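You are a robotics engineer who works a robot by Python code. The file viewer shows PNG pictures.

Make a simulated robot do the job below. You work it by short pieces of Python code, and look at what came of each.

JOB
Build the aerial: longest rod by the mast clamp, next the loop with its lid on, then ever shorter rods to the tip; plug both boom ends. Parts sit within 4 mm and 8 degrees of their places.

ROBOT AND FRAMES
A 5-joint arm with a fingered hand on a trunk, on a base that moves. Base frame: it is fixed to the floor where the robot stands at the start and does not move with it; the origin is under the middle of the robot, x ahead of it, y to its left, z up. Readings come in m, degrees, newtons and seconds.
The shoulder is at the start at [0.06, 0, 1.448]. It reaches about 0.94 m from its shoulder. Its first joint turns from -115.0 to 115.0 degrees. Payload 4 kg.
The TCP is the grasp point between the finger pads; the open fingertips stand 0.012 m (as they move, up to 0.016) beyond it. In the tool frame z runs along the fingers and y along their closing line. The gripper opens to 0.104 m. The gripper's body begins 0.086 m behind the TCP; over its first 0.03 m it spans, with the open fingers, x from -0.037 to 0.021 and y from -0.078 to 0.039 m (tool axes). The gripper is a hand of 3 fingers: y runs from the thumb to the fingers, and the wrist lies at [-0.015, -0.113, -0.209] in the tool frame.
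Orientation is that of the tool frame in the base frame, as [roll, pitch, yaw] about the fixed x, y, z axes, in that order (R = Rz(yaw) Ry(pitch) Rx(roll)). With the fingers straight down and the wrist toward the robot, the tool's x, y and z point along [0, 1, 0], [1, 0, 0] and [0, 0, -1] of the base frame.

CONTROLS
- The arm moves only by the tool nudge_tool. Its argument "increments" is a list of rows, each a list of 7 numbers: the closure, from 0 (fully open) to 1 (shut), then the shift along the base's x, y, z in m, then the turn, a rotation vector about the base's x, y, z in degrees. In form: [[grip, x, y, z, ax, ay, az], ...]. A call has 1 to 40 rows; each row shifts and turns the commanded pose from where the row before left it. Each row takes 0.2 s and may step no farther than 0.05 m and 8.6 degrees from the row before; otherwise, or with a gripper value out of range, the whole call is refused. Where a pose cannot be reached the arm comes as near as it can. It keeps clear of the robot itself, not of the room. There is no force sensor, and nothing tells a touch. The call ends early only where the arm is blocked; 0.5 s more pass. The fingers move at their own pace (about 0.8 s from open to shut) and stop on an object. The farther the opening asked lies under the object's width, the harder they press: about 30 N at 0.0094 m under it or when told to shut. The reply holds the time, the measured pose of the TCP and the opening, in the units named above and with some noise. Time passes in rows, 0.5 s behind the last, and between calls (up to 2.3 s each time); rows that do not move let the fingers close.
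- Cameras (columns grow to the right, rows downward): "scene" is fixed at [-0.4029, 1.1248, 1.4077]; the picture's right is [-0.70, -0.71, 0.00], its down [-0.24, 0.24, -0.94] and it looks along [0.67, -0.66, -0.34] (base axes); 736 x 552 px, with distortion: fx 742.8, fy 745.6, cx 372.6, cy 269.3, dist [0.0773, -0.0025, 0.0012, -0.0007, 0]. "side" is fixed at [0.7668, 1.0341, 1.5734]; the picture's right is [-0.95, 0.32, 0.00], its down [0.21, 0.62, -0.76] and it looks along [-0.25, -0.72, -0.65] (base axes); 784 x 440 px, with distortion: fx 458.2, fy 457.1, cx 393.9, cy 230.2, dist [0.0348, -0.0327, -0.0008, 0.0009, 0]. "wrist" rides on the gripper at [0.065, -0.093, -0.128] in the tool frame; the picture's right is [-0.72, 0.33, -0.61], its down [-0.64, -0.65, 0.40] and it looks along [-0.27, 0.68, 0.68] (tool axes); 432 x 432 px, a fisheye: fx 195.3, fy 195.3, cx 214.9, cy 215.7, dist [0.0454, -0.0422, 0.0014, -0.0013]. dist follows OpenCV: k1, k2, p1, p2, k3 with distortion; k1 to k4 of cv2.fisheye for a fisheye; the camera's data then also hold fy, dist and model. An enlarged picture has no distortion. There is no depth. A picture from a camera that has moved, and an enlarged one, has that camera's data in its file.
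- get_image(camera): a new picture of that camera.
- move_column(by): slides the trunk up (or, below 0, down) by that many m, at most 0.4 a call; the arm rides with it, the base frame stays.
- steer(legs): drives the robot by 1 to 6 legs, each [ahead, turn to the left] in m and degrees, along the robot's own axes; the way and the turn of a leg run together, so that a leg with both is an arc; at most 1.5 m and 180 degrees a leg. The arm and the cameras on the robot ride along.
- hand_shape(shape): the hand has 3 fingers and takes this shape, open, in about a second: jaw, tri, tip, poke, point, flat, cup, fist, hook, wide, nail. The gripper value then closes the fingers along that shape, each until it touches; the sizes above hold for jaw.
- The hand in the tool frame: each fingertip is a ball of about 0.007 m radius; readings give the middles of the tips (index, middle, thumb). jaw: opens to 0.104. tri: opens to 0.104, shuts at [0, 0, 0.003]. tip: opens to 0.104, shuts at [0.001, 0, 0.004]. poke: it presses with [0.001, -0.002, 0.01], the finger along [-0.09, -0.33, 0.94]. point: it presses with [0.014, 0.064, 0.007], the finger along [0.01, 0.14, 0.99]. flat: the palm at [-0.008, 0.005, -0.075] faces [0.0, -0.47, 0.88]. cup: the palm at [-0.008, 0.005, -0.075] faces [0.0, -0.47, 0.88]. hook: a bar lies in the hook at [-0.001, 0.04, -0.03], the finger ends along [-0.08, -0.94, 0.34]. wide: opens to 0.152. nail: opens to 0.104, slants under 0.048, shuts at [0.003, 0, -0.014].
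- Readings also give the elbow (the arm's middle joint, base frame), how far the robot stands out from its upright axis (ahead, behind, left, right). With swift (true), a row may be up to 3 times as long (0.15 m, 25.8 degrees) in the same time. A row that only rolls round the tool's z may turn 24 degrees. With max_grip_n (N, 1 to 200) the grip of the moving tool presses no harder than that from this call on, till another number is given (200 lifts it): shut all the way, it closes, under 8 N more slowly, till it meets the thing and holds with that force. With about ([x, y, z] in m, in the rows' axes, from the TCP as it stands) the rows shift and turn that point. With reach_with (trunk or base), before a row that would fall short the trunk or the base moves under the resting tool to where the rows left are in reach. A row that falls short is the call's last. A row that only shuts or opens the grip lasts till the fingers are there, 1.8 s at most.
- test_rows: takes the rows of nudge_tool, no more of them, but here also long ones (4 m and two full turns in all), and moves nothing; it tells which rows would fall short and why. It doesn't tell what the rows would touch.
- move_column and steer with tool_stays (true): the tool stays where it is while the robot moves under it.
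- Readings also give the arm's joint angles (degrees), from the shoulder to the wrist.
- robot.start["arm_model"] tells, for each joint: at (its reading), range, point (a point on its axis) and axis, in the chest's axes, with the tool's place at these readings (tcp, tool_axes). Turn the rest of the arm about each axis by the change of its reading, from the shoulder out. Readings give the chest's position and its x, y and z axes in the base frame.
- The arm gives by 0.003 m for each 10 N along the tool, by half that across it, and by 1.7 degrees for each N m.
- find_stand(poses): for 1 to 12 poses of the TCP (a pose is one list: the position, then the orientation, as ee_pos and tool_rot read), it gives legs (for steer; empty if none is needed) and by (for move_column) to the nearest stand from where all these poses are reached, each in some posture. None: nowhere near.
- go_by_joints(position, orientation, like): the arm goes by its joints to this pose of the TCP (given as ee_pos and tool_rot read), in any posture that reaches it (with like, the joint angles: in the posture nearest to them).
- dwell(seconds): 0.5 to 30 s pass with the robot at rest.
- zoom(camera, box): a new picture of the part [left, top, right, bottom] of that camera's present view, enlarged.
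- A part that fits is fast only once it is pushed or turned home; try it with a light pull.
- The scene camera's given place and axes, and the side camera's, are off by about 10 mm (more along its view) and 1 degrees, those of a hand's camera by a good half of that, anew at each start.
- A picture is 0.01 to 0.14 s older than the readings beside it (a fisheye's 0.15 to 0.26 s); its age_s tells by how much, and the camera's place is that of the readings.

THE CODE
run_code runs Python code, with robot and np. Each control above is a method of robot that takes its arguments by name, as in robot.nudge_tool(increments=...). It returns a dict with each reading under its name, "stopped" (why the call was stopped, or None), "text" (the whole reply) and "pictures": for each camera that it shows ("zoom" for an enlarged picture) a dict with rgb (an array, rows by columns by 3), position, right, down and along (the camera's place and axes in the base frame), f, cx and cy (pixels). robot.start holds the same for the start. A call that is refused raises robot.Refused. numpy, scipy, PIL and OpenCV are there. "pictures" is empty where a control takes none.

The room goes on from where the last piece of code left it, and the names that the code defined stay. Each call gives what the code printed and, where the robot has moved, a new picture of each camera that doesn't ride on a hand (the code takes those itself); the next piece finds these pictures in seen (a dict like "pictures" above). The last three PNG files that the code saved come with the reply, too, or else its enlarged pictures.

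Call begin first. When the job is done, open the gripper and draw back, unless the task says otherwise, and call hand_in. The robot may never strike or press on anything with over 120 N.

Request:
begin()

```text
The code runs in /workdir/runs/start0.
clock: 0.0
ee_pos: [0.2968, -0.1401, 1.0194]
tool_rot: [179.9, -0.3, 55.8]
finger_gap: 0.1038
shape: jaw
fingertips: [[0.007, 0.0575, 0.0022], [-0.0107, 0.0595, 0.0042], [0.0008, -0.059, 0.002]]
joint angles: [33.8, 67.4, 0.0, 146.5, 0.0, -70.9, 0.5]
elbow: [0.3308, -0.1813, 1.5447]
trunk travel left (down, up): [-0.961, 0.029]
robot x, y, heading: [-0.0007, -0.0007, -0.0]
stands out: [0.416, 0.286, 0.326, 0.326]
chest position: [0.0001, 0.0004, 1.4489]
chest axes: [[1.0, 0.0, 0.0], [0.0, 1.0, 0.0], [0.0, 0.0, 1.0]]
at 0 s; pictures: scene, side
```

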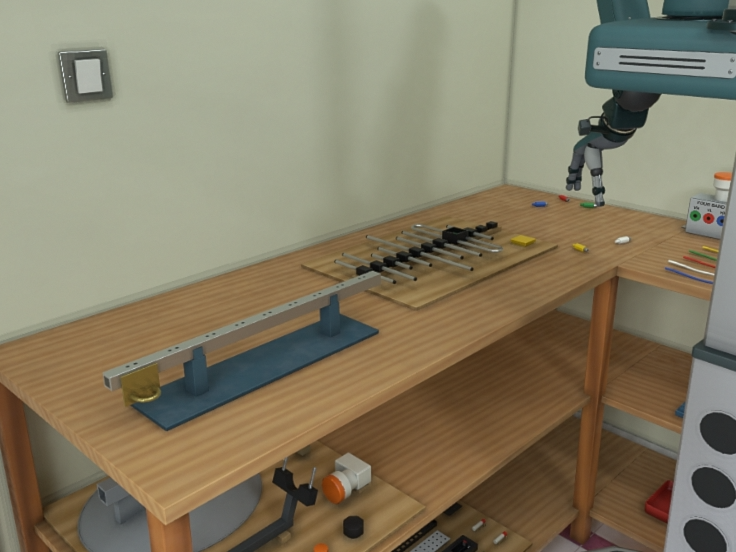

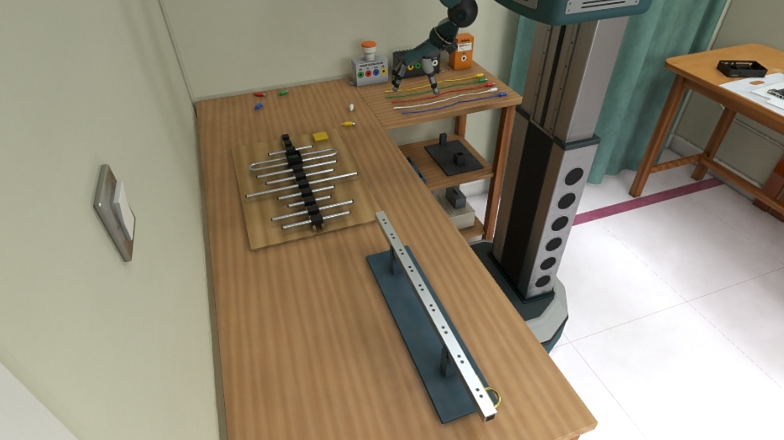

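```python
print(robot.start.keys())
print(robot.start['arm_model'])
print(robot.start['text'])
from PIL import Image
def save(p,name):
    Image.fromarray(np.asarray(p['rgb']).astype(np.uint8)).save(name)
r=robot.zoom(camera='side',box=[220,110,380,260]); 
print({k:v for k,v in r['pictures']['zoom'].items() if k!='rgb'}, r['pictures']['zoom']['rgb'].shape)
save(r['pictures']['zoom'],'z1.png')
r=robot.zoom(camera='scene',box=[310,190,560,320]); save(r['pictures']['zoom'],'z2.png')
r=robot.zoom(camera='scene',box=[90,250,400,440]); save(r['pictures']['zoom'],'z3.png')
```

```text
dict_keys(['stopped', 'text', 'clock', 'ee_pos', 'tool_rot', 'finger_gap', 'shape', 'fingertips', 'joint angles', 'elbow', 'trunk travel left (down, up)', 'robot x, y, heading', 'stands out', 'chest position', 'chest axes', 'pictures', 'arm_model'])
{'at': [33.77, 67.43, 0.0, 146.45, 0.0, -70.88, 0.51], 'range': [[-112.0, 112.0], [-18.0, 155.0], [0.0, 0.0], [2.0, 147.0], [0.0, 0.0], [-115.0, 115.0], [-172.0, 172.0]], 'point': [[0.06, 0.0, -0.0999], [0.06, 0.0, 0.0001], [0.1381, -0.0523, 0.0391], [0.3324, -0.1822, 0.0958], [0.3056, -0.1642, -0.0192], [0.1938, -0.0895, -0.2194], [0.2289, -0.1129, -0.2753]], 'axis': [[0.0, 0.0, -1.0], [0.5558, 0.8313, 0.0], [0.0, 0.0, 0.0], [0.5558, 0.8313, 0.0], [0.0, 0.0, 0.0], [0.5558, 0.8313, 0.0], [0.5003, -0.3345, -0.7986]], 'slides': [False, False, False, False, False, False, False], 'tcp': [0.2968, -0.1398, -0.4286], 'tool_axes': [[0.5617, 0.8273, 0.0053], [0.8274, -0.5617, 0.0], [0.003, 0.0044, -1.0]]}
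clock: 0.0
ee_pos: [0.2968, -0.1401, 1.0194]
tool_rot: [179.9, -0.3, 55.8]
finger_gap: 0.1038
shape: jaw
fingertips: [[0.007, 0.0575, 0.0022], [-0.0107, 0.0595, 0.0042], [0.0008, -0.059, 0.002]]
joint angles: [33.8, 67.4, 0.0, 146.5, 0.0, -70.9, 0.5]
elbow: [0.3308, -0.1813, 1.5447]
trunk travel left (down, up): [-0.961, 0.029]
robot x, y, heading: [-0.0007, -0.0007, -0.0]
stands out: [0.416, 0.286, 0.326, 0.326]
chest position: [0.0001, 0.0004, 1.4489]
chest axes: [[1.0, 0.0, 0.0], [0.0, 1.0, 0.0], [0.0, 0.0, 1.0]]
{'position': array([0.7668, 1.0341, 1.5734]), 'right': array([-0.9462,  0.3235,  0.    ]), 'down': array([ 0.2105,  0.6158, -0.7593]), 'along': array([-0.2456, -0.7185, -0.6508]), 'f': 1354.2, 'cx': 668.6, 'cy': 355.0, 'age_s': 0.077} (443, 784, 3)
at 0 s; pictures: z1.png, z2.png, z3.png
```

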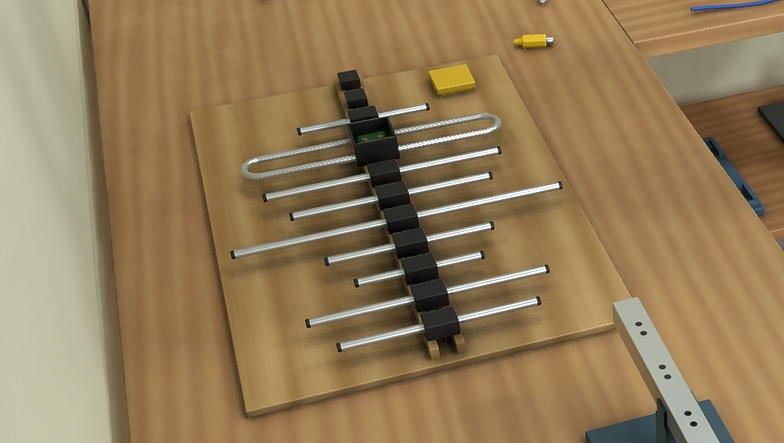

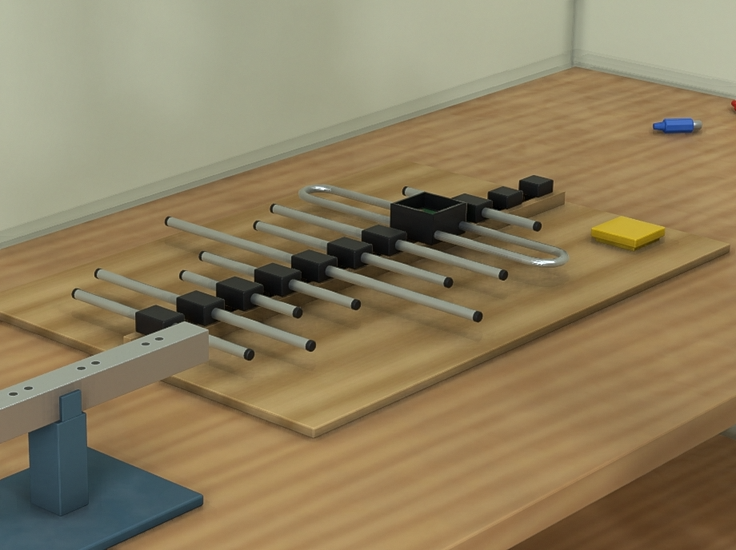

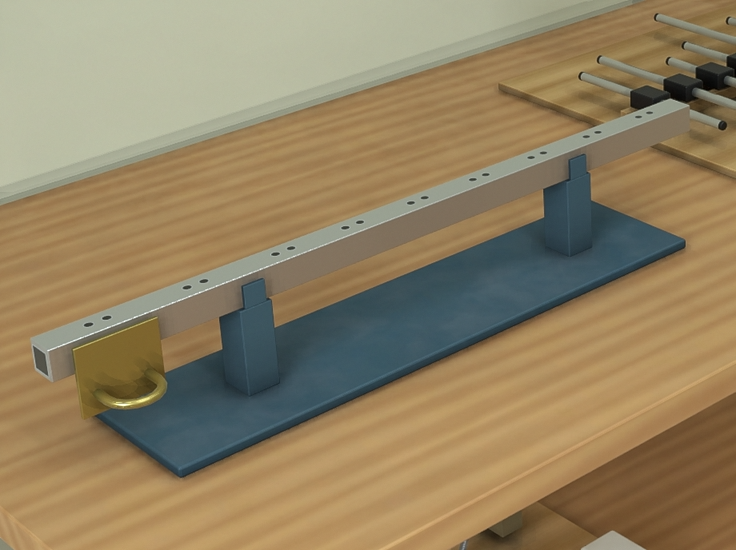

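```python
r=robot.zoom(camera='side',box=[260,120,345,180]); save(r['pictures']['zoom'],'z1.png')
r=robot.zoom(camera='scene',box=[425,205,545,260]); save(r['pictures']['zoom'],'z2.png')
r=robot.zoom(camera='side',box=[340,195,540,435]); save(r['pictures']['zoom'],'z3.png')
```

```text
at 0 s; pictures: z1.png, z2.png, z3.png
```

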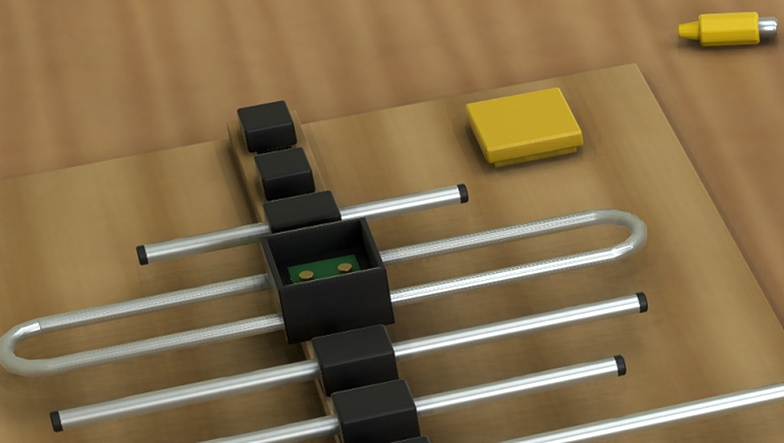

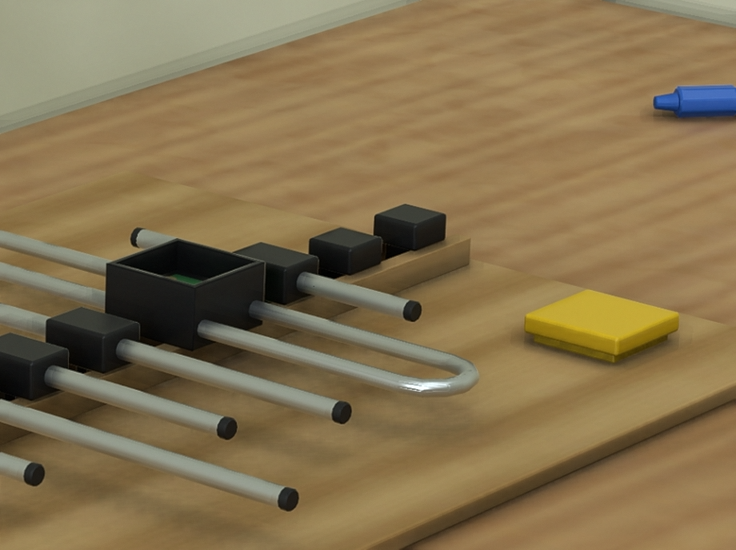

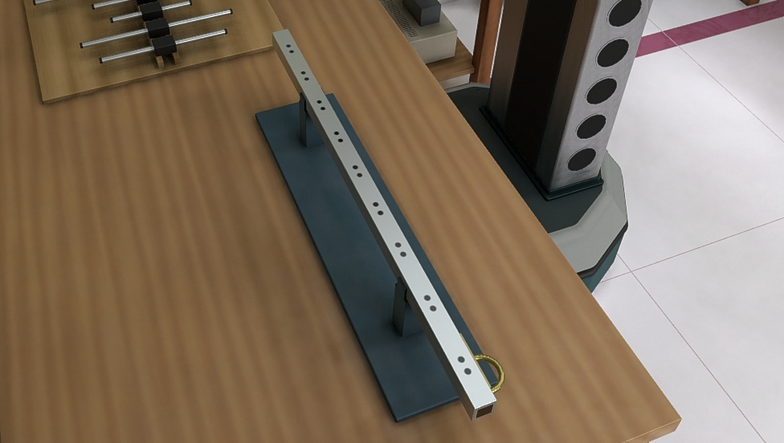

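```python
r=robot.zoom(camera='scene',box=[90,340,210,430]); save(r['pictures']['zoom'],'z1.png')
r=robot.zoom(camera='scene',box=[320,235,440,325]); save(r['pictures']['zoom'],'z2.png')
r=robot.get_image(camera='wrist'); save(r['pictures']['wrist'],'z3.png')
print({k:v for k,v in r['pictures']['wrist'].items() if k!='rgb'})
print({k:v for k,v in robot.start['pictures']['scene'].items() if k!='rgb'})
```

```text
{'position': array([ 0.2582, -0.0329,  1.1463]), 'right': array([-0.137 , -0.7807,  0.6098]), 'down': array([-0.8988, -0.1608, -0.4079]), 'along': array([ 0.4164, -0.604 , -0.6796]), 'f': 195.3, 'cx': 214.9, 'cy': 215.7, 'fy': 195.3, 'dist': array([ 0.0454, -0.0422,  0.0014, -0.0013]), 'model': 'fisheye', 'age_s': 0.174}
{'position': array([-0.4029,  1.1248,  1.4077]), 'right': array([-0.7049, -0.7093,  0.    ]), 'down': array([-0.2429,  0.2414, -0.9395]), 'along': array([ 0.6664, -0.6623, -0.3425]), 'f': 742.8, 'cx': 372.6, 'cy': 269.3, 'fy': 745.6, 'dist': array([ 0.0773, -0.0025,  0.0012, -0.0007,  0.    ]), 'model': 'radial', 'age_s': 0.079}
at 0 s; pictures: z1.png, z2.png, z3.png
```

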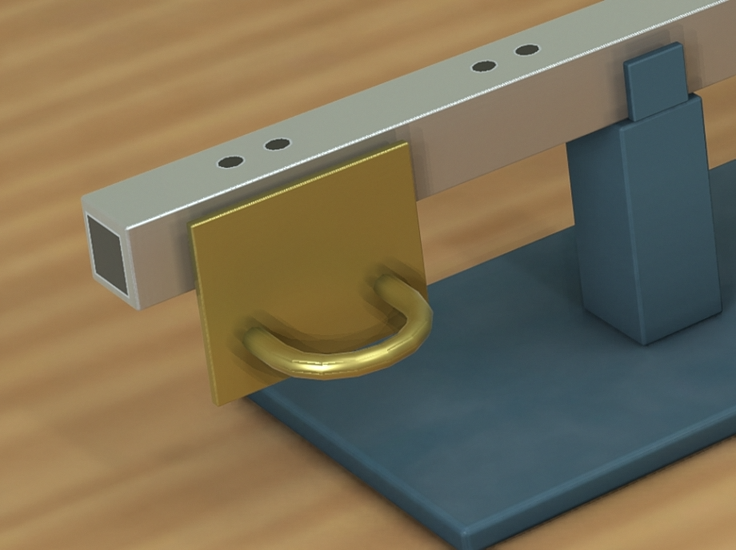

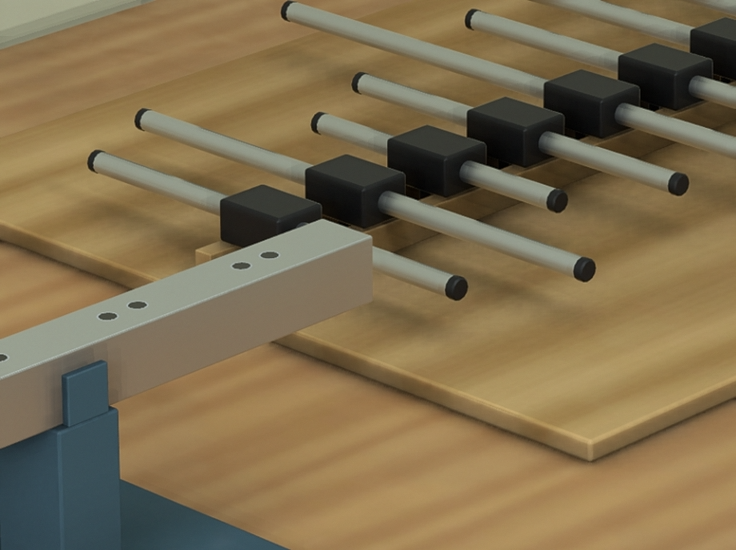

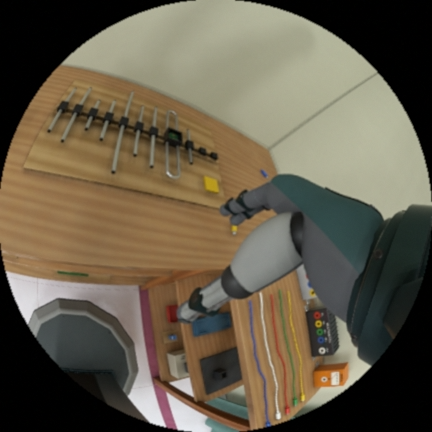

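```python
import cv2, pickle
from scipy.spatial.transform import Rotation as Rot
from scipy.optimize import least_squares
np.set_printoptions(precision=4,suppress=True,linewidth=160)
P={}
def Z(cam,box,name=None,key=None):
    p=robot.zoom(camera=cam,box=[int(b) for b in box])['pictures']['zoom']; p['cam']=cam
    if name: save(p,name+'.png')
    P[key or name]=p
    return p
def camR(p): 
    M=np.array([p['right'],p['down'],p['along']]); u,s,vt=np.linalg.svd(M); return u@vt
def ray(p,uv):
    uv=np.array(uv,float)
    if 'model' in p:
        K=np.array([[p['f'],0,p['cx']],[0,p['fy'],p['cy']],[0,0,1]])
        if p['model']=='fisheye': n=cv2.fisheye.undistortPoints(uv.reshape(1,1,2),K,np.array(p['dist'])).ravel()
        else: n=cv2.undistortPoints(uv.reshape(1,1,2),K,np.array(p['dist'])).ravel()
    else: n=(uv-[p['cx'],p['cy']])/p['f']
    d=camR(p).T@np.array([n[0],n[1],1]); return np.array(p['position']),d/np.linalg.norm(d)
def proj(p,X):
    X=np.atleast_2d(X); c=(X-p['position'])@camR(p).T
    if 'model' in p:
        K=np.array([[p['f'],0,p['cx']],[0,p['fy'],p['cy']],[0,0,1]])
        if p['model']=='fisheye': o=cv2.fisheye.projectPoints(c.reshape(-1,1,3),np.zeros(3),np.zeros(3),K,np.array(p['dist']))[0]
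        else: o=cv2.projectPoints(c.reshape(-1,1,3),np.zeros(3),np.zeros(3),K,np.array(p['dist']))[0]
        return o.reshape(-1,2)
    return c[:,:2]/c[:,2:]*p['f']+[p['cx'],p['cy']]
def tri(*obs):
    A=np.zeros((3,3));b=np.zeros(3);rs=[ray(p,uv) for p,uv in obs]
    for o,d in rs:
        M=np.eye(3)-np.outer(d,d);A+=M;b+=M@o
    X=np.linalg.solve(A,b)
    return X,max(np.linalg.norm(np.cross(X-o,d)) for o,d in rs)
def onz(p,uv,z):
    o,d=ray(p,uv); return o+d*(z-o[2])/d[2]
a=Z('side',[220,110,380,260],key='s_board'); b=Z('scene',[310,190,560,320],key='c_board')
c=Z('scene',[90,250,400,440],key='c_boom'); d=Z('side',[340,195,540,435],key='s_boom')
near_s=[(538,301),(547,269),(483,255),(492,226),(560,185),(490,176),(499,150),(427,107)]
far_s=[(339,347),(308,323),(356,283),(327,261),(233,255),(292,217),(265,198),(299,131)]
near_c=[(249,354),(311,345),(297,313),(356,304),(478,316),(448,283),(503,274),(537,226)]
far_c=[(75,293),(98,273),(182,275),(202,256),(168,221),(256,226),(274,208),(405,190)]
for i in range(8):
    n,e1=tri((a,near_s[i]),(b,near_c[i])); f,e2=tri((a,far_s[i]),(b,far_c[i]))
    print(i,(n+f)/2,'len',round(np.linalg.norm(n-f),4),'ang',round(np.degrees(np.arctan2(*(f-n)[[1,0]])),1),round(e1,4),round(e2,4))
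hs=[(467.5,371),(461,359),(433,308),(427.5,298),(403,254),(398,245),(380.5,213),(376,204.5),(359.5,175),(355.5,167),(340,140.5),(336.5,133),(323,108.5),(319.5,102),(306.5,78.5),(303.5,72.5),(292,51),(289,45.5)]
hc=[(88,325),(106,318),(187,287),(203.5,281),(275.5,254),(291,248),(345,228),(359.5,222),(411,203),(424,198),(472.5,180),(485,175),(531,157.5),(543,153),(586,137),(597.5,132.5),(638,117),(649,113)]
for i in range(18): print(i,*tri((d,hs[i]),(c,hc[i])))
print('lid',tri((a,(451,76)),(b,(628,227))))
print('plug',tri((a,(348,76)),(b,(536,180))),tri((a,(356,94)),(b,(505,191))))
print('board',tri((a,(499,55)),(b,(729,246))))
```

```text
0 [0.6577 0.1107 0.8532] len 0.1737 ang 2.0 0.0171 0.0186
1 [0.6581 0.0688 0.8534] len 0.2134 ang 1.8 0.0173 0.0192
2 [0.659  0.0274 0.8534] len 0.116 ang 1.7 0.0177 0.019
3 [ 0.6596 -0.0148  0.8536] len 0.1543 ang 2.0 0.0184 0.0193
4 [ 0.6601 -0.0569  0.8538] len 0.3123 ang 1.8 0.0175 0.0211
5 [ 0.6612 -0.0987  0.8534] len 0.1935 ang 2.1 0.0185 0.0203
6 [ 0.6617 -0.141   0.8542] len 0.2332 ang 1.6 0.0186 0.0215
7 [ 0.6641 -0.2529  0.8547] len 0.1348 ang 2.2 0.0203 0.0216
0 [0.5141 0.7115 0.9123] 0.010563750144947214
1 [0.5143 0.6997 0.9124] 0.010601052511686524
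2 [0.5149 0.6452 0.9128] 0.011481757050018205
3 [0.5149 0.6337 0.9127] 0.011679834843171429
4 [0.5158 0.5808 0.9126] 0.012143176278294596
5 [0.516  0.5691 0.9127] 0.01243467717528995
6 [0.5165 0.5266 0.9127] 0.012704517230151603
7 [0.5165 0.515  0.9131] 0.012920882156776744
8 [0.5173 0.4717 0.9129] 0.013235740666756726
9 [0.5173 0.4603 0.9132] 0.013029272347486125
10 [0.5185 0.417  0.9127] 0.013643081583520464
11 [0.5184 0.4056 0.9133] 0.013502280219014102
12 [0.5189 0.3628 0.9134] 0.014263693227847197
13 [0.519  0.3512 0.9135] 0.014341331025987843
14 [0.5199 0.3077 0.9136] 0.014293191132536862
15 [0.5198 0.2963 0.9139] 0.01448555323342165
16 [0.5203 0.2536 0.9144] 0.014683305238885789
17 [0.5204 0.2419 0.9144] 0.014846880949348603
lid (array([ 0.5568, -0.326 ,  0.8464]), np.float64(0.019972115914085153))
plug (array([ 0.666 , -0.346 ,  0.8577]), np.float64(0.021815880899794943)) (array([ 0.6642, -0.3008,  0.8586]), np.float64(0.021097061207135274))
board (array([ 0.4912, -0.3756,  0.8348]), np.float64(0.018963704876441997))
at 0 s; pictures: 012_zoom.png, 013_zoom.png, 014_zoom.png
```

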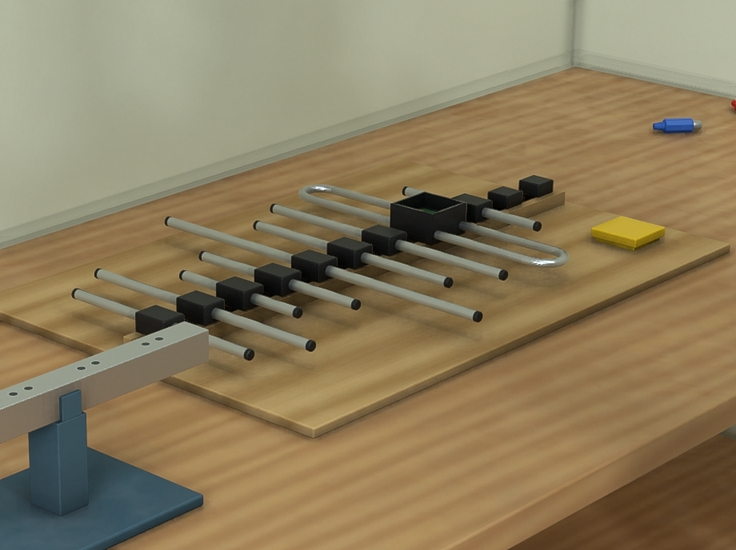

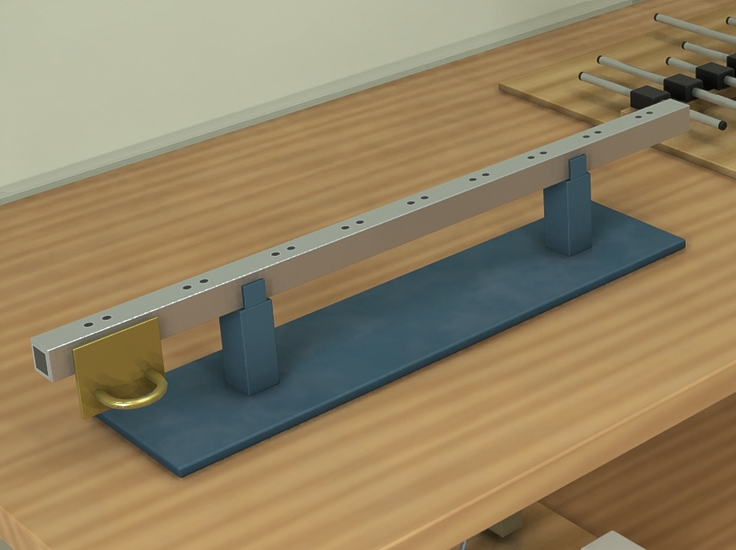

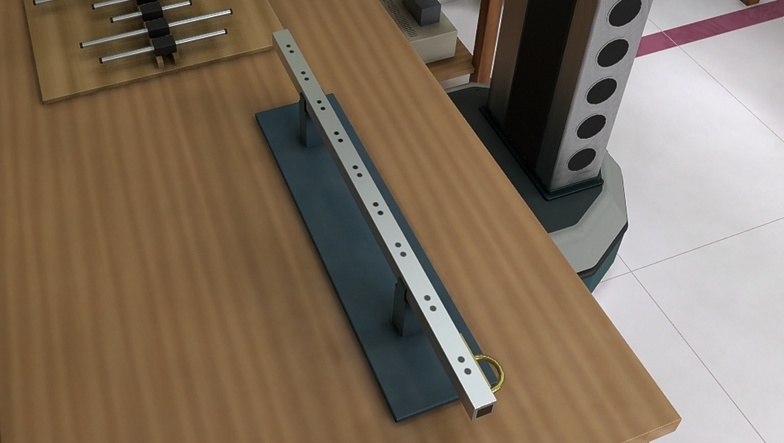

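```python
AM=robot.start['arm_model']
JI=[0,1,3,5,6]
def fk(q,chest=np.array([0,0,1.4489]),head=0.):
    # q: 7 readings
    R=np.eye(3);t=np.zeros(3);pts=[]
    for j in JI:
        ax=np.array(AM['axis'][j]);ax=ax/np.linalg.norm(ax);p=np.array(AM['point'][j])
        pts.append(R@p+t)
        Rj=Rot.from_rotvec(ax*np.radians(q[j]-AM['at'][j])).as_matrix()
        t=t+R@(p-Rj@p);R=R@Rj
    C=Rot.from_euler('z',head,degrees=True).as_matrix()
    T=np.array(AM['tool_axes']).T
    u,s,vt=np.linalg.svd(T);T=u@vt
    return C@(R@np.array(AM['tcp'])+t)+chest, C@R@T, [C@p+chest for p in pts]
def RR(r): return Rot.from_euler('xyz',r['tool_rot'],degrees=True).as_matrix()
p,R,pts=fk(robot.start['joint angles']);print(p,R,pts,RR(robot.start))
A_T=R.T@np.array(AM['axis'][6]);W_T=R.T@(pts[3]-p);print(A_T,W_T,R.T@(pts[4]-p))
for i in range(5):
    r=robot.get_image(camera='wrist');print({k:v for k,v in r.items() if k not in('pictures','text')}, r['pictures']['wrist']['position'])
Z('scene',[540,90,680,230],'z1');Z('side',[370,0,500,110],'z2');Z('wrist',[150,140,340,330],'z3')
```

```text
[ 0.2966 -0.1398  1.0205] [[ 0.562   0.8271  0.0029]
 [ 0.8271 -0.562   0.0043]
 [ 0.0052  0.     -1.    ]] [array([0.06 , 0.   , 1.349]), array([0.06 , 0.   , 1.449]), array([ 0.3323, -0.1823,  1.5449]), array([ 0.1936, -0.0895,  1.2297]), array([ 0.2287, -0.1129,  1.1738])] [[ 0.5621  0.8271  0.0044]
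 [ 0.8271 -0.5621  0.0033]
 [ 0.0052  0.0017 -1.    ]]
[0.0003 0.6018 0.7986] [-0.0151 -0.1135 -0.2093] [-0.0151 -0.0713 -0.1534]
{'stopped': None, 'taken': ''} [ 0.2582 -0.0329  1.1463]
{'stopped': None, 'taken': ''} [ 0.2582 -0.0329  1.1463]
{'stopped': None, 'taken': ''} [ 0.2582 -0.0329  1.1463]
{'stopped': None, 'taken': ''} [ 0.2582 -0.0329  1.1463]
{'stopped': None, 'taken': ''} [ 0.2582 -0.0329  1.1463]
at 0 s; pictures: z1.png, z2.png, z3.png
```

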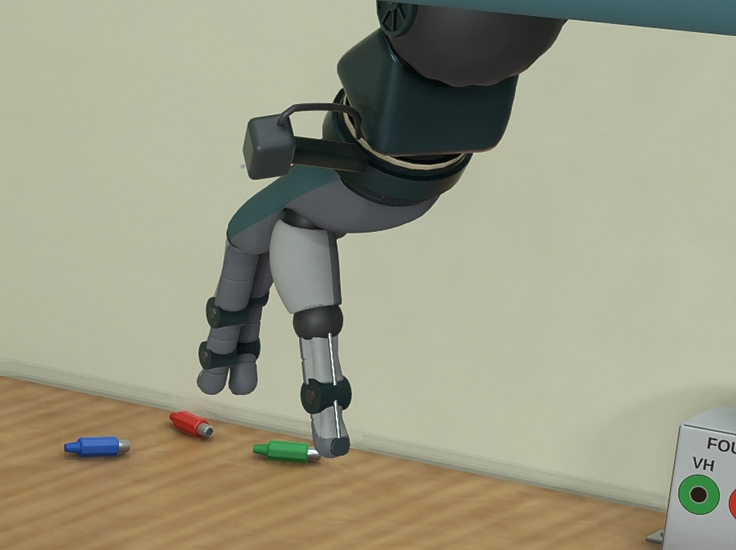

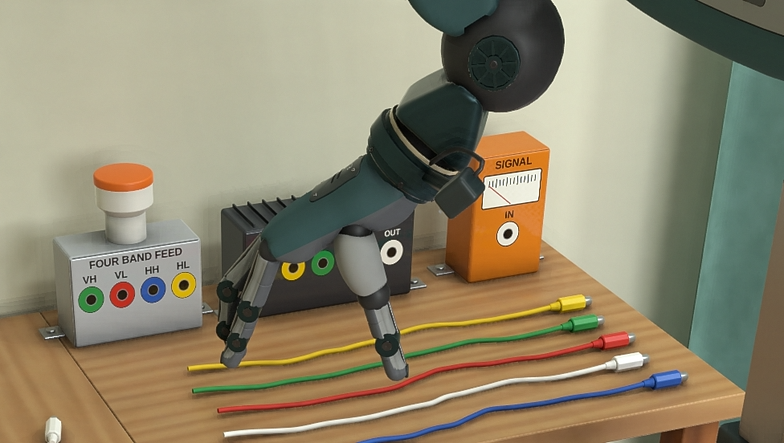

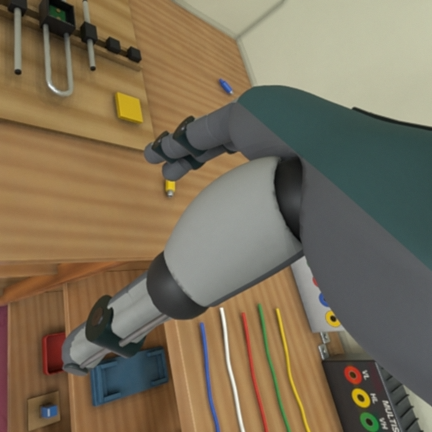

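```python
A_T=np.array([0,0.6018,0.7986]);A_T/=np.linalg.norm(A_T)
class S: pass
S.r=robot.start; S.g=0.0; S.log=[]
def upd(r):
    if 'ee_pos' in r: S.r=r; S.log.append({k:v for k,v in r.items() if k not in('pictures',)})
    if r.get('stopped'): print('STOPPED:',r['stopped'])
    return r
def rv(v): return Rot.from_rotvec(np.radians(np.array(v,float))).as_matrix()
def lg(R): return np.degrees(Rot.from_matrix(R).as_rotvec())
def shoulder(r=None):
    r=r or S.r; return np.array(r['chest position'])+0.06*np.array(r['chest axes'][0])
def oop(p,R,sh):
    w=p+R@W_T; d=(w-sh)[:2]; d=d/np.linalg.norm(d); n=np.array([-d[1],d[0],0]); return float(n@(R@A_T)),n
def feas(p,R,sh=None,axis=None):
    sh=shoulder() if sh is None else sh
    for it in range(30):
        e,n=oop(p,R,sh)
        if abs(e)<1e-6:break
        if axis is None:
            g=np.array([(oop(p,rv(np.eye(3)[k]*0.01)@R,sh)[0]-e)/0.01 for k in range(3)]); R=rv(-e*g/(g@g))@R
        else:
            ax=np.array(axis,float); g=(oop(p,rv(ax*0.01)@R,sh)[0]-e)/0.01; R=rv(ax*np.clip(-e/g,-10,10))@R
    return R
def ik(p,R,sh=None,head=None):
    sh=shoulder() if sh is None else sh
    head=S.r['robot x, y, heading'][2] if head is None else head
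    C=rv([0,0,head]);chest=sh-C@[0.06,0,0]
    w=p+R@W_T;d=w-sh;phi=np.degrees(np.arctan2(d[1],d[0]))
    best=None
    for r0 in (-120,0,120):
        def f(x):
            pp,Rr,_=fk([x[0],x[1],0,x[2],0,x[3],x[4]],chest,head);return np.r_[(pp-p)*100,lg(Rr@R.T)*0.1]
        s=least_squares(f,[(head-phi+180)%360-180,80,80,0,r0],bounds=([-180,-18,0,-170,-200],[180,200,170,170,200]))
        if best is None or s.cost<best.cost-1e-6:best=s
    return best.x.round(1),round(float(np.sqrt(2*best.cost)),3),round(float(np.linalg.norm(d)),3)
S.p=np.array(robot.start['ee_pos']);S.R=feas(S.p,RR(robot.start))
def sync():
    S.p=np.array(S.r['ee_pos']);S.R=RR(S.r)
def mkrows(way,g=None,step=0.03,astep=6,axis=None):
    g=S.g if g is None else g
    rows=[];p0,R0=S.p.copy(),S.R.copy();pl,Rl=p0,R0
    for p1,R1 in way:
        p1=np.array(p1,float);d=lg(R1@R0.T)
        n=max(1,int(np.ceil(max(np.linalg.norm(p1-p0)/step,np.linalg.norm(d)/astep)-1e-9)))
        for k in range(1,n+1):
            p=p0+(p1-p0)*k/n;R=feas(p,rv(d*k/n)@R0,axis=axis)
            rows.append([float(g),*map(float,p-pl),*map(float,lg(R@Rl.T))]);pl,Rl=p,R
        p0,R0=pl,Rl
    return rows,pl,Rl
def st():
    r=S.r;e=np.array(r['ee_pos'])-S.p
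    print('t',r['clock'],'pos',r['ee_pos'],'err mm',(e*1000).round(1),'rot err',lg(RR(r)@S.R.T).round(1),'gap',r['finger_gap'],'q',r['joint angles'],'base',r['robot x, y, heading'],'chest z',r['chest position'][2])
def go(p=None,R=None,g=None,step=0.03,astep=6,axis=None,quiet=False,**kw):
    p=S.p if p is None else np.array(p,float);R=S.R if R is None else R
    if g is not None:S.g=g
    R=feas(p,R,axis=axis)
    rows,pl,Rl=mkrows([(p,R)],step=step,astep=astep,axis=axis)
    for i in range(0,len(rows),40):
        r=upd(robot.nudge_tool(increments=rows[i:i+40],**kw))
        if r.get('stopped'):
            print(r['text']);sync();return r
    S.p,S.R=pl,Rl
    if not quiet: st()
    return r
def tryrows(p,R,axis=None):
    R=feas(np.array(p,float),R,axis=axis)
    rows,_,_=mkrows([(p,R)],axis=axis); return robot.test_rows(increments=rows[:40])['text']
def Rdown(yaw): # tool z down, tool y heading yaw
    return rv([0,0,yaw])@np.array([[0,1,0],[1,0,0],[0,0,-1.]])
p=np.array([0.45,0.0,1.08]);R=feas(p,Rdown(0),axis=[0,0,1]);print(ik(p,R));print(tryrows(p,R))
r=go(p,R);print(r['text'])
save(robot.get_image(camera='wrist')['pictures']['wrist'],'w.png')
```

```text
(array([  2.3,  48.5, 138. , -43.4,   0. ]), 0.0, 0.319)
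every row is in reach
fingertips at the last pose, as now bent (base frame): [[0.508, 0.004, 1.077], [0.508, -0.013, 1.076], [0.391, 0.002, 1.078]]
t 2.0 pos [0.4496, -0.0009, 1.0814] err mm [-0.4 -0.9  1.4] rot err [0.  0.2 0.1] gap 0.1038 q [2.4, 48.0, 0.0, 138.1, 0.0, -42.9, -0.3] base [-0.0007, -0.0007, -0.0] chest z 1.4489
clock: 2.0
ee_pos: [0.4496, -0.0009, 1.0814]
tool_rot: [-179.8, 0.0, 87.8]
finger_gap: 0.1038
shape: jaw
fingertips: [[0.007, 0.0575, 0.0022], [-0.0107, 0.0595, 0.0042], [0.0008, -0.059, 0.002]]
joint angles: [2.4, 48.0, 0.0, 138.1, 0.0, -42.9, -0.3]
elbow: [0.3407, -0.0143, 1.6493]
joints allow a turn about the tool's z of: [0.0, 0.0]
trunk travel left (down, up): [-0.961, 0.029]
robot x, y, heading: [-0.0007, -0.0007, -0.0]
stands out: [0.525, 0.286, 0.326, 0.326]
chest position: [0.0001, 0.0009, 1.4489]
chest axes: [[1.0, 0.0, 0.0], [0.0, 1.0, -0.0004], [0.0, 0.0004, 1.0]]
at 2 s; pictures: scene, side, w.png
```

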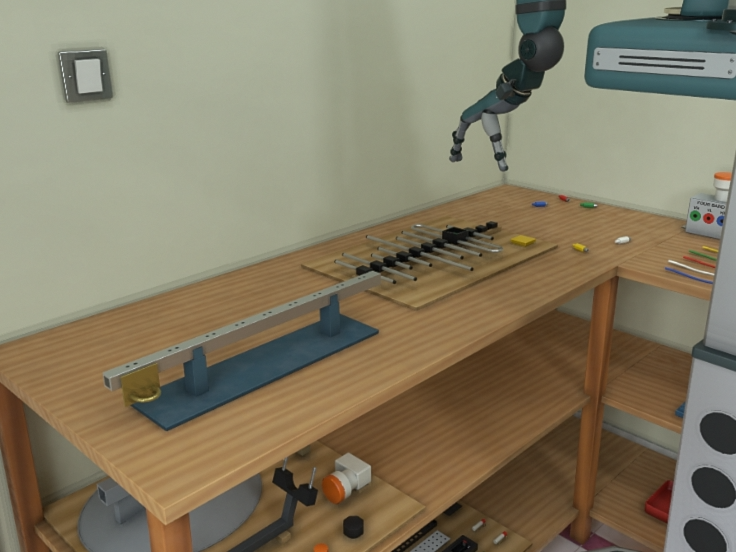

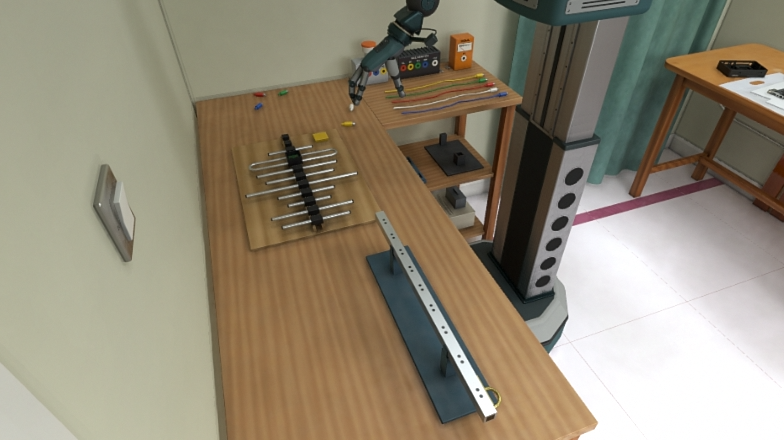

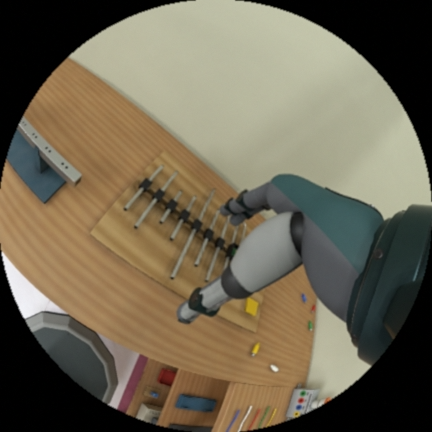

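```python
p=np.array([0.50,0.30,1.03]);R=feas(p,Rdown(35),axis=[0,0,1]);go(p,R)
def Zat(cam,X,half,name=None,key=None):
    if cam=='wrist': pc=robot.get_image(camera='wrist')['pictures']['wrist']
    else: pc=robot.start['pictures'][cam]
    u,v=proj(pc,X)[0];H,W=pc['rgb'].shape[:2];hw=half;hh=half*H/W
    u=np.clip(u,hw,W-hw);v=np.clip(v,hh,H-hh)
    return Z(cam,[round(u-hw),round(v-hh),round(u+hw),round(v+hh)],name,key)
def grip(g,**kw):
    S.g=g;r=upd(robot.nudge_tool(increments=[[g,0,0,0,0,0,0]],**kw));return r
ims=[]
for sh in ['jaw','tri','tip','nail']:
    upd(robot.hand_shape(shape=sh))
    for g in [0,0.3,0.6,0.7,0.8,1.0]:
        r=grip(g);print(sh,g,r['finger_gap'],r['fingertips'])
        if g==0.7:
            a=Zat('scene',S.p+[0,0,0.04],65)['rgb'];b=Zat('side',S.p+[0,0,0.04],70)['rgb']
            ims.append(np.vstack([cv2.resize(a,(490,367)),cv2.resize(b,(490,275))]))
Image.fromarray(np.hstack(ims[:2])).save('h1.png');Image.fromarray(np.hstack(ims[2:])).save('h2.png')
```

```text
t 4.7 pos [0.5008, 0.3006, 1.0305] err mm [0.8 0.6 0.5] rot err [-0.1  0.4 -0.2] gap 0.1038 q [-32.8, 61.0, 0.0, 107.8, 0.0, -25.5, 0.4] base [-0.0007, -0.0007, -0.0] chest z 1.4489
jaw 0 0.1038 [[0.007, 0.0575, 0.0022], [-0.0107, 0.0595, 0.0042], [0.0008, -0.059, 0.002]]
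jaw 0.3 0.0655 [[0.006, 0.0387, 0.0034], [-0.0113, 0.0418, 0.0038], [-0.0006, -0.0365, 0.0029]]
jaw 0.6 0.0407 [[0.0065, 0.0266, 0.0043], [-0.0115, 0.0275, 0.0028], [0.0002, -0.027, 0.0032]]
jaw 0.7 0.0311 [[0.0055, 0.0208, 0.0037], [-0.0109, 0.023, 0.0043], [0.0004, -0.0208, 0.0024]]
jaw 0.8 0.0179 [[0.0067, 0.0162, 0.0038], [-0.0111, 0.0165, 0.0038], [0.0003, -0.0162, 0.0028]]
jaw 1.0 0.0 [[0.0056, 0.0031, 0.004], [-0.0093, 0.0022, 0.0032], [-0.0012, -0.001, 0.0019]]
tri 0 0.0945 [[0.0087, 0.058, 0.0027], [-0.0094, 0.0592, 0.0044], [-0.0002, -0.0586, 0.0007]]
tri 0.3 0.0711 [[0.0089, 0.043, 0.0036], [-0.009, 0.0427, 0.0048], [-0.0001, -0.0425, 0.0025]]
tri 0.6 0.0407 [[0.0079, 0.0271, 0.0035], [-0.0092, 0.0266, 0.0038], [-0.0001, -0.0279, 0.0026]]
tri 0.7 0.0295 [[0.0079, 0.0205, 0.0032], [-0.0091, 0.0195, 0.0029], [0.0003, -0.0186, 0.002]]
tri 0.8 0.0201 [[0.0092, 0.0173, 0.0037], [-0.0084, 0.0163, 0.0031], [-0.0006, -0.0144, 0.0014]]
tri 1.0 0.0001 [[0.011, 0.0006, 0.0031], [-0.0081, 0.0034, 0.0028], [-0.0001, 0.0001, 0.0013]]
tip 0 0.099 [[0.0007, 0.0582, 0.0011], [-0.0088, -0.0038, -0.0476], [-0.0001, -0.0601, 0.0022]]
tip 0.3 0.0749 [[-0.0002, 0.0434, 0.0038], [-0.0088, -0.0038, -0.0476], [0.0, -0.0442, 0.0029]]
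tip 0.6 0.0412 [[0.0005, 0.0274, 0.0043], [-0.0088, -0.0038, -0.0476], [-0.0005, -0.0284, 0.0024]]
tip 0.7 0.0289 [[-0.0002, 0.0221, 0.004], [-0.0088, -0.0038, -0.0476], [0.0, -0.0229, 0.0028]]
tip 0.8 0.0173 [[0.0011, 0.0156, 0.0036], [-0.0088, -0.0038, -0.0476], [0.0, -0.0161, 0.0026]]
tip 1.0 0.0 [[0.001, 0.0052, 0.0048], [-0.0094, -0.0037, -0.0487], [-0.0008, -0.0036, 0.0025]]
nail 0 0.0989 [[0.0001, 0.0577, 0.0012], [-0.0092, -0.0033, -0.0474], [0.0, -0.059, 0.0011]]
nail 0.3 0.0716 [[-0.0001, 0.0349, 0.0042], [-0.0091, -0.0047, -0.0485], [0.0002, -0.0363, 0.0042]]
nail 0.6 0.0419 [[0.001, 0.0279, -0.0148], [-0.0088, -0.0039, -0.0469], [0.0012, -0.0283, -0.0154]]
nail 0.7 0.0302 [[0.0019, 0.021, -0.0136], [-0.0087, -0.0043, -0.0483], [0.0023, -0.0226, -0.0154]]
nail 0.8 0.0199 [[0.0018, 0.0171, -0.0139], [-0.0095, -0.0042, -0.047], [0.0021, -0.0179, -0.0151]]
nail 1.0 0.0001 [[0.0041, 0.0038, -0.0127], [-0.0095, -0.0042, -0.047], [0.0035, -0.0077, -0.0156]]
at 34 s; pictures: scene, side, h1.png, h2.png
```

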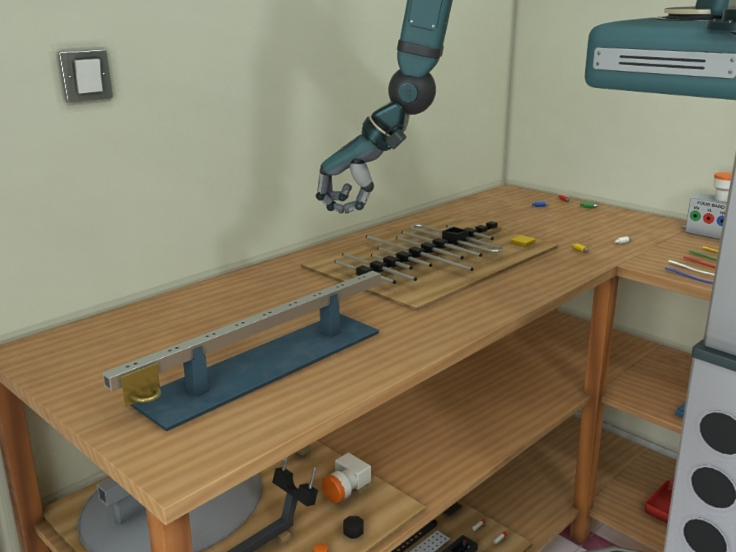

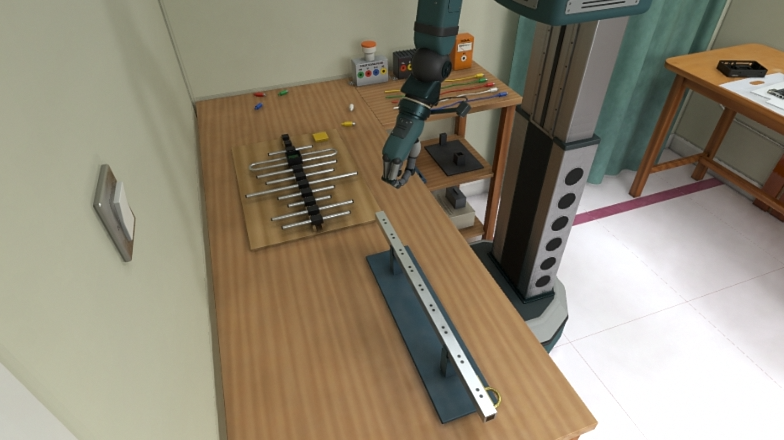

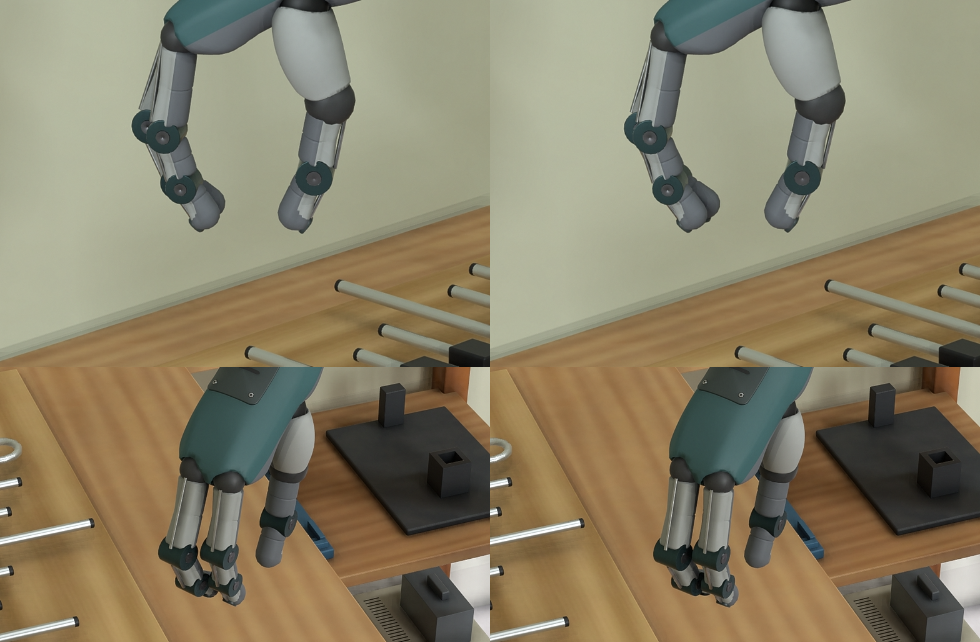

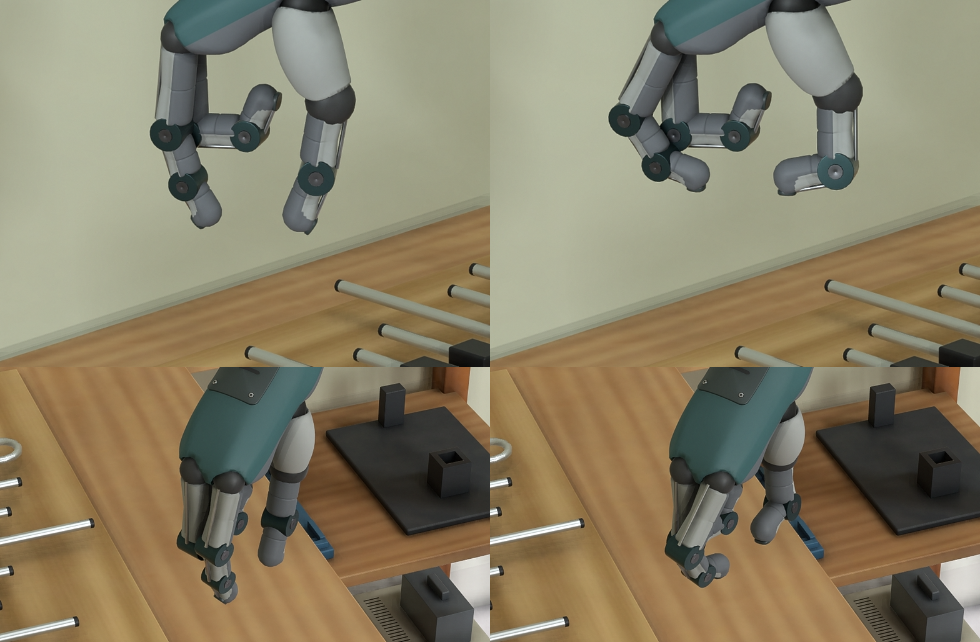

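```python
upd(robot.hand_shape(shape='tip'));S.g=0
ALPHA=np.degrees(np.arctan2(A_T[1],A_T[2]))
Rv=rv([0,ALPHA,0])@Rdown(0);print(Rv@A_T)
def pose(p,al,rho,sh=None):
    sh=shoulder() if sh is None else sh
    p=np.array(p,float);phi=np.degrees(np.arctan2(p[1]-sh[1],p[0]-sh[0]))
    for i in range(40):
        R=rv([0,0,phi])@rv([0,-al,0])@rv([0,0,-rho])@Rv
        w=p+R@W_T;phi=np.degrees(np.arctan2(w[1]-sh[1],w[0]-sh[0]))
    return p,R
p,R=pose([0.52,0.36,1.02],37,0);print(ik(p,R));go(p,R)
w=robot.get_image(camera='wrist')['pictures']['wrist']
H0=np.array([tri((P['s_boom'],hs[i]),(P['c_boom'],hc[i]))[0] for i in range(18)])
im=np.array(w['rgb']).copy()
im=cv2.resize(im,None,fx=2,fy=2,interpolation=cv2.INTER_CUBIC)
for u in proj(w,H0): cv2.circle(im,(int(u[0]*2+1),int(u[1]*2+1)),2,(255,0,0),-1)
Image.fromarray(im).save('w.png')
Zat('wrist',H0[8],50,'z1')
```

```text
[-0.  0. -1.]
(array([-36.5,  65.6,  96.3, -19. ,   0. ]), 0.0, 0.519)
t 36.3 pos [0.5198, 0.3599, 1.0197] err mm [-0.2 -0.1 -0.3] rot err [-0.1  0.1  0.1] gap 0.0958 q [-36.7, 65.6, 0.0, 96.2, 0.0, -18.7, 0.2] base [-0.0007, -0.0007, -0.0] chest z 1.4489
at 38 s; pictures: scene, side, w.png, z1.png
```

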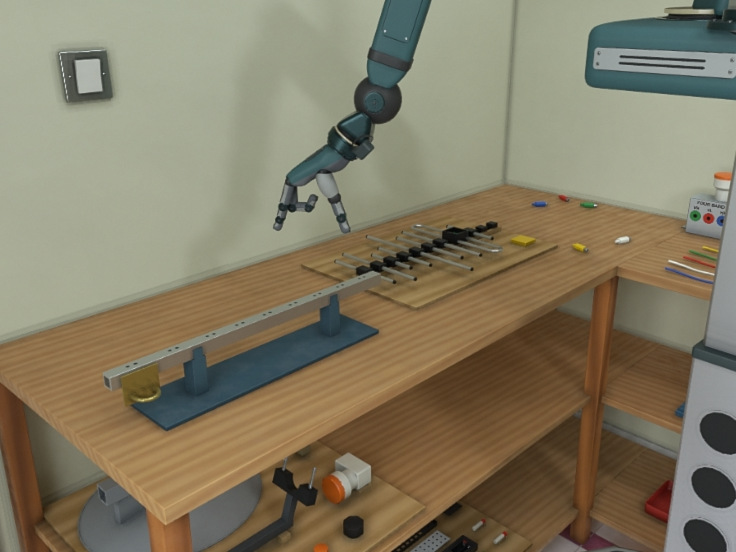

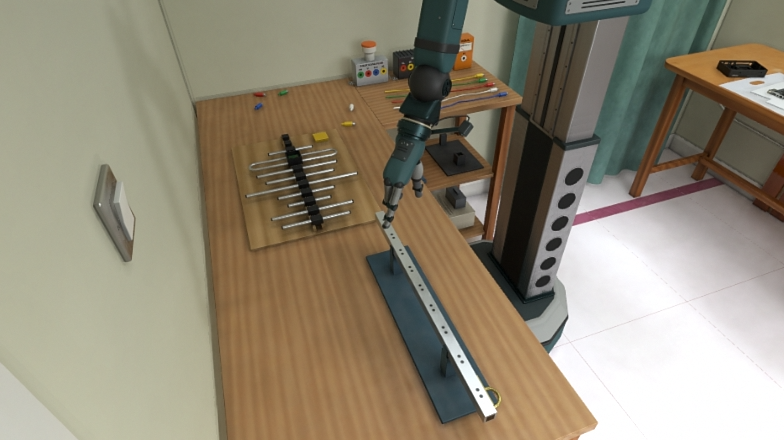

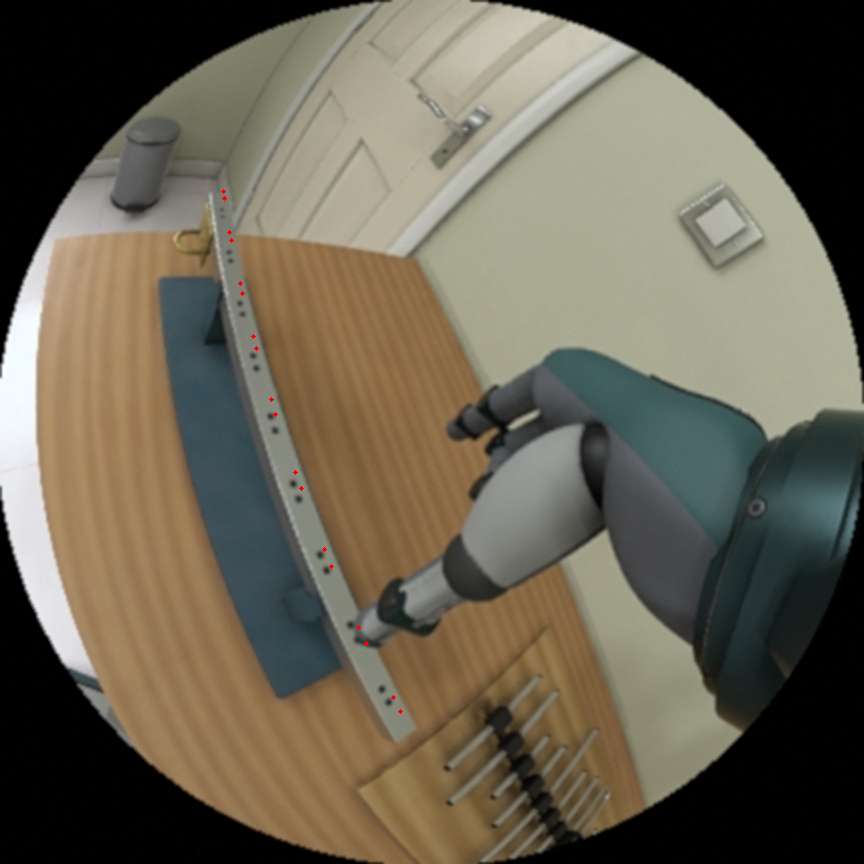

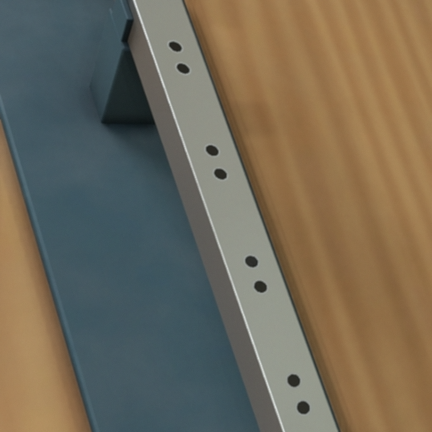

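```python
def blobs(p,amin=12,amax=2500):
    g=cv2.cvtColor(np.asarray(p['rgb']).astype(np.uint8),cv2.COLOR_RGB2GRAY).astype(np.float32)
    bg=cv2.morphologyEx(g,cv2.MORPH_CLOSE,cv2.getStructuringElement(cv2.MORPH_ELLIPSE,(41,41)))
    m=((g<0.68*bg)&(bg>70)).astype(np.uint8)
    n,lab,stt,cen=cv2.connectedComponentsWithStats(m);out=[]
    rgb=np.asarray(p['rgb']).astype(float)
    for i in range(1,n):
        x,y,w,h,a=stt[i]
        if a<amin or a>amax or x<3 or y<3 or x+w>g.shape[1]-3 or y+h>g.shape[0]-3:continue
        mi=(lab==i).astype(np.uint8);ys,xs=np.nonzero(mi);C=np.cov(np.vstack([xs,ys]));ev=np.linalg.eigvalsh(C)
        if ev[0]<=0 or ev[1]/ev[0]>10 or abs(a/(4*np.pi*np.sqrt(ev[0]*ev[1]))-1)>0.08:continue
        ring=cv2.dilate(mi,np.ones((9,9),np.uint8))-cv2.dilate(mi,np.ones((5,5),np.uint8))
        c=rgb[ring>0].mean(0)
        if c.max()-c.min()>0.2*c.max() or g[ring>0].std()>0.15*g[ring>0].mean():continue
        out.append(cen[i])
    return np.array(out)
VIEWS=[]
def wview(targets,half=50):
    full=robot.get_image(camera='wrist')['pictures']['wrist'];zs=[]
    for X in targets:
        u,v=proj(full,X)[0]
        c=(X-full['position'])@camR(full).T
        if c[2]<0.02 or np.hypot(u-215,v-215)>190:continue
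        u=np.clip(u,half,432-half);v=np.clip(v,half,432-half)
        z=robot.zoom(camera='wrist',box=[int(u-half),int(v-half),int(u-half)+2*half,int(v-half)+2*half])['pictures']['zoom'];z['cam']='wrist';z['full']={k:full[k] for k in('position','right','down','along')}
        zs.append(z)
    V=dict(full=full,zs=zs,r=dict(S.log[-1]));return V
plist=[([0.52,0.36,1.02],37,0),([0.58,0.42,1.0],37,0),([0.56,0.30,1.02],10,0),([0.56,0.40,1.02],10,40),([0.55,0.40,1.02],5,80),([0.56,0.35,1.03],5,120),([0.50,0.36,1.05],20,60),([0.56,0.36,1.0],25,-30),([0.52,0.42,1.0],10,-60),([0.45,0.45,1.0],5,-100),([0.62,0.36,1.05],45,-20),([0.60,0.55,1.02],50,20)]
for q in plist:
    p,R=pose(*q);print(q,ik(p,R))
```

```text
([0.52, 0.36, 1.02], 37, 0) (array([-36.5,  65.7,  96.2, -18.9,   0. ]), 0.0, 0.519)
([0.58, 0.42, 1.0], 37, 0) (array([-37.6,  76.3,  72.4,  -5.7,   0. ]), 0.0, 0.604)
([0.56, 0.3, 1.02], 10, 0) (array([-29.5,  71.8,  71.3,  26.9,   0. ]), 0.0, 0.607)
([0.56, 0.4, 1.02], 10, 40) (array([-35.6,  78.3,  57.1,  34.6,  40. ]), 0.0, 0.645)
([0.55, 0.4, 1.02], 5, 80) (array([-35.8,  76.1,  62.2,  36.7,  80. ]), 0.0, 0.633)
([0.56, 0.35, 1.03], 5, 120) (array([-32.8,  69. ,  77.2,  28.8, 120. ]), 0.0, 0.589)
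([0.5, 0.36, 1.05], 20, 60) (array([-35.4,  60.7,  95.6,   3.7,  60. ]), 0.0, 0.521)
([0.56, 0.36, 1.0], 25, -30) (array([-36.2,  72.8,  75.9,   6.2, -30. ]), 0.0, 0.593)
([0.52, 0.42, 1.0], 10, -60) (array([-44.5,  80.3,  56.3,  33.4, -60. ]), 0.0, 0.647)
([0.45, 0.45, 1.0], 5, -100) (array([ -52.7,   75.9,   66.9,   32.2, -100. ]), 0.0, 0.62)
([0.62, 0.36, 1.05], 45, -20) (array([-32.5,  68.1,  84.3, -17.4, -20. ]), 0.0, 0.565)
([0.6, 0.55, 1.02], 50, 20) (array([-43.6,  87. ,  50.5,  -7.5,  20. ]), 0.0, 0.66)
at 38 s; pictures: none, as the robot has not moved
```

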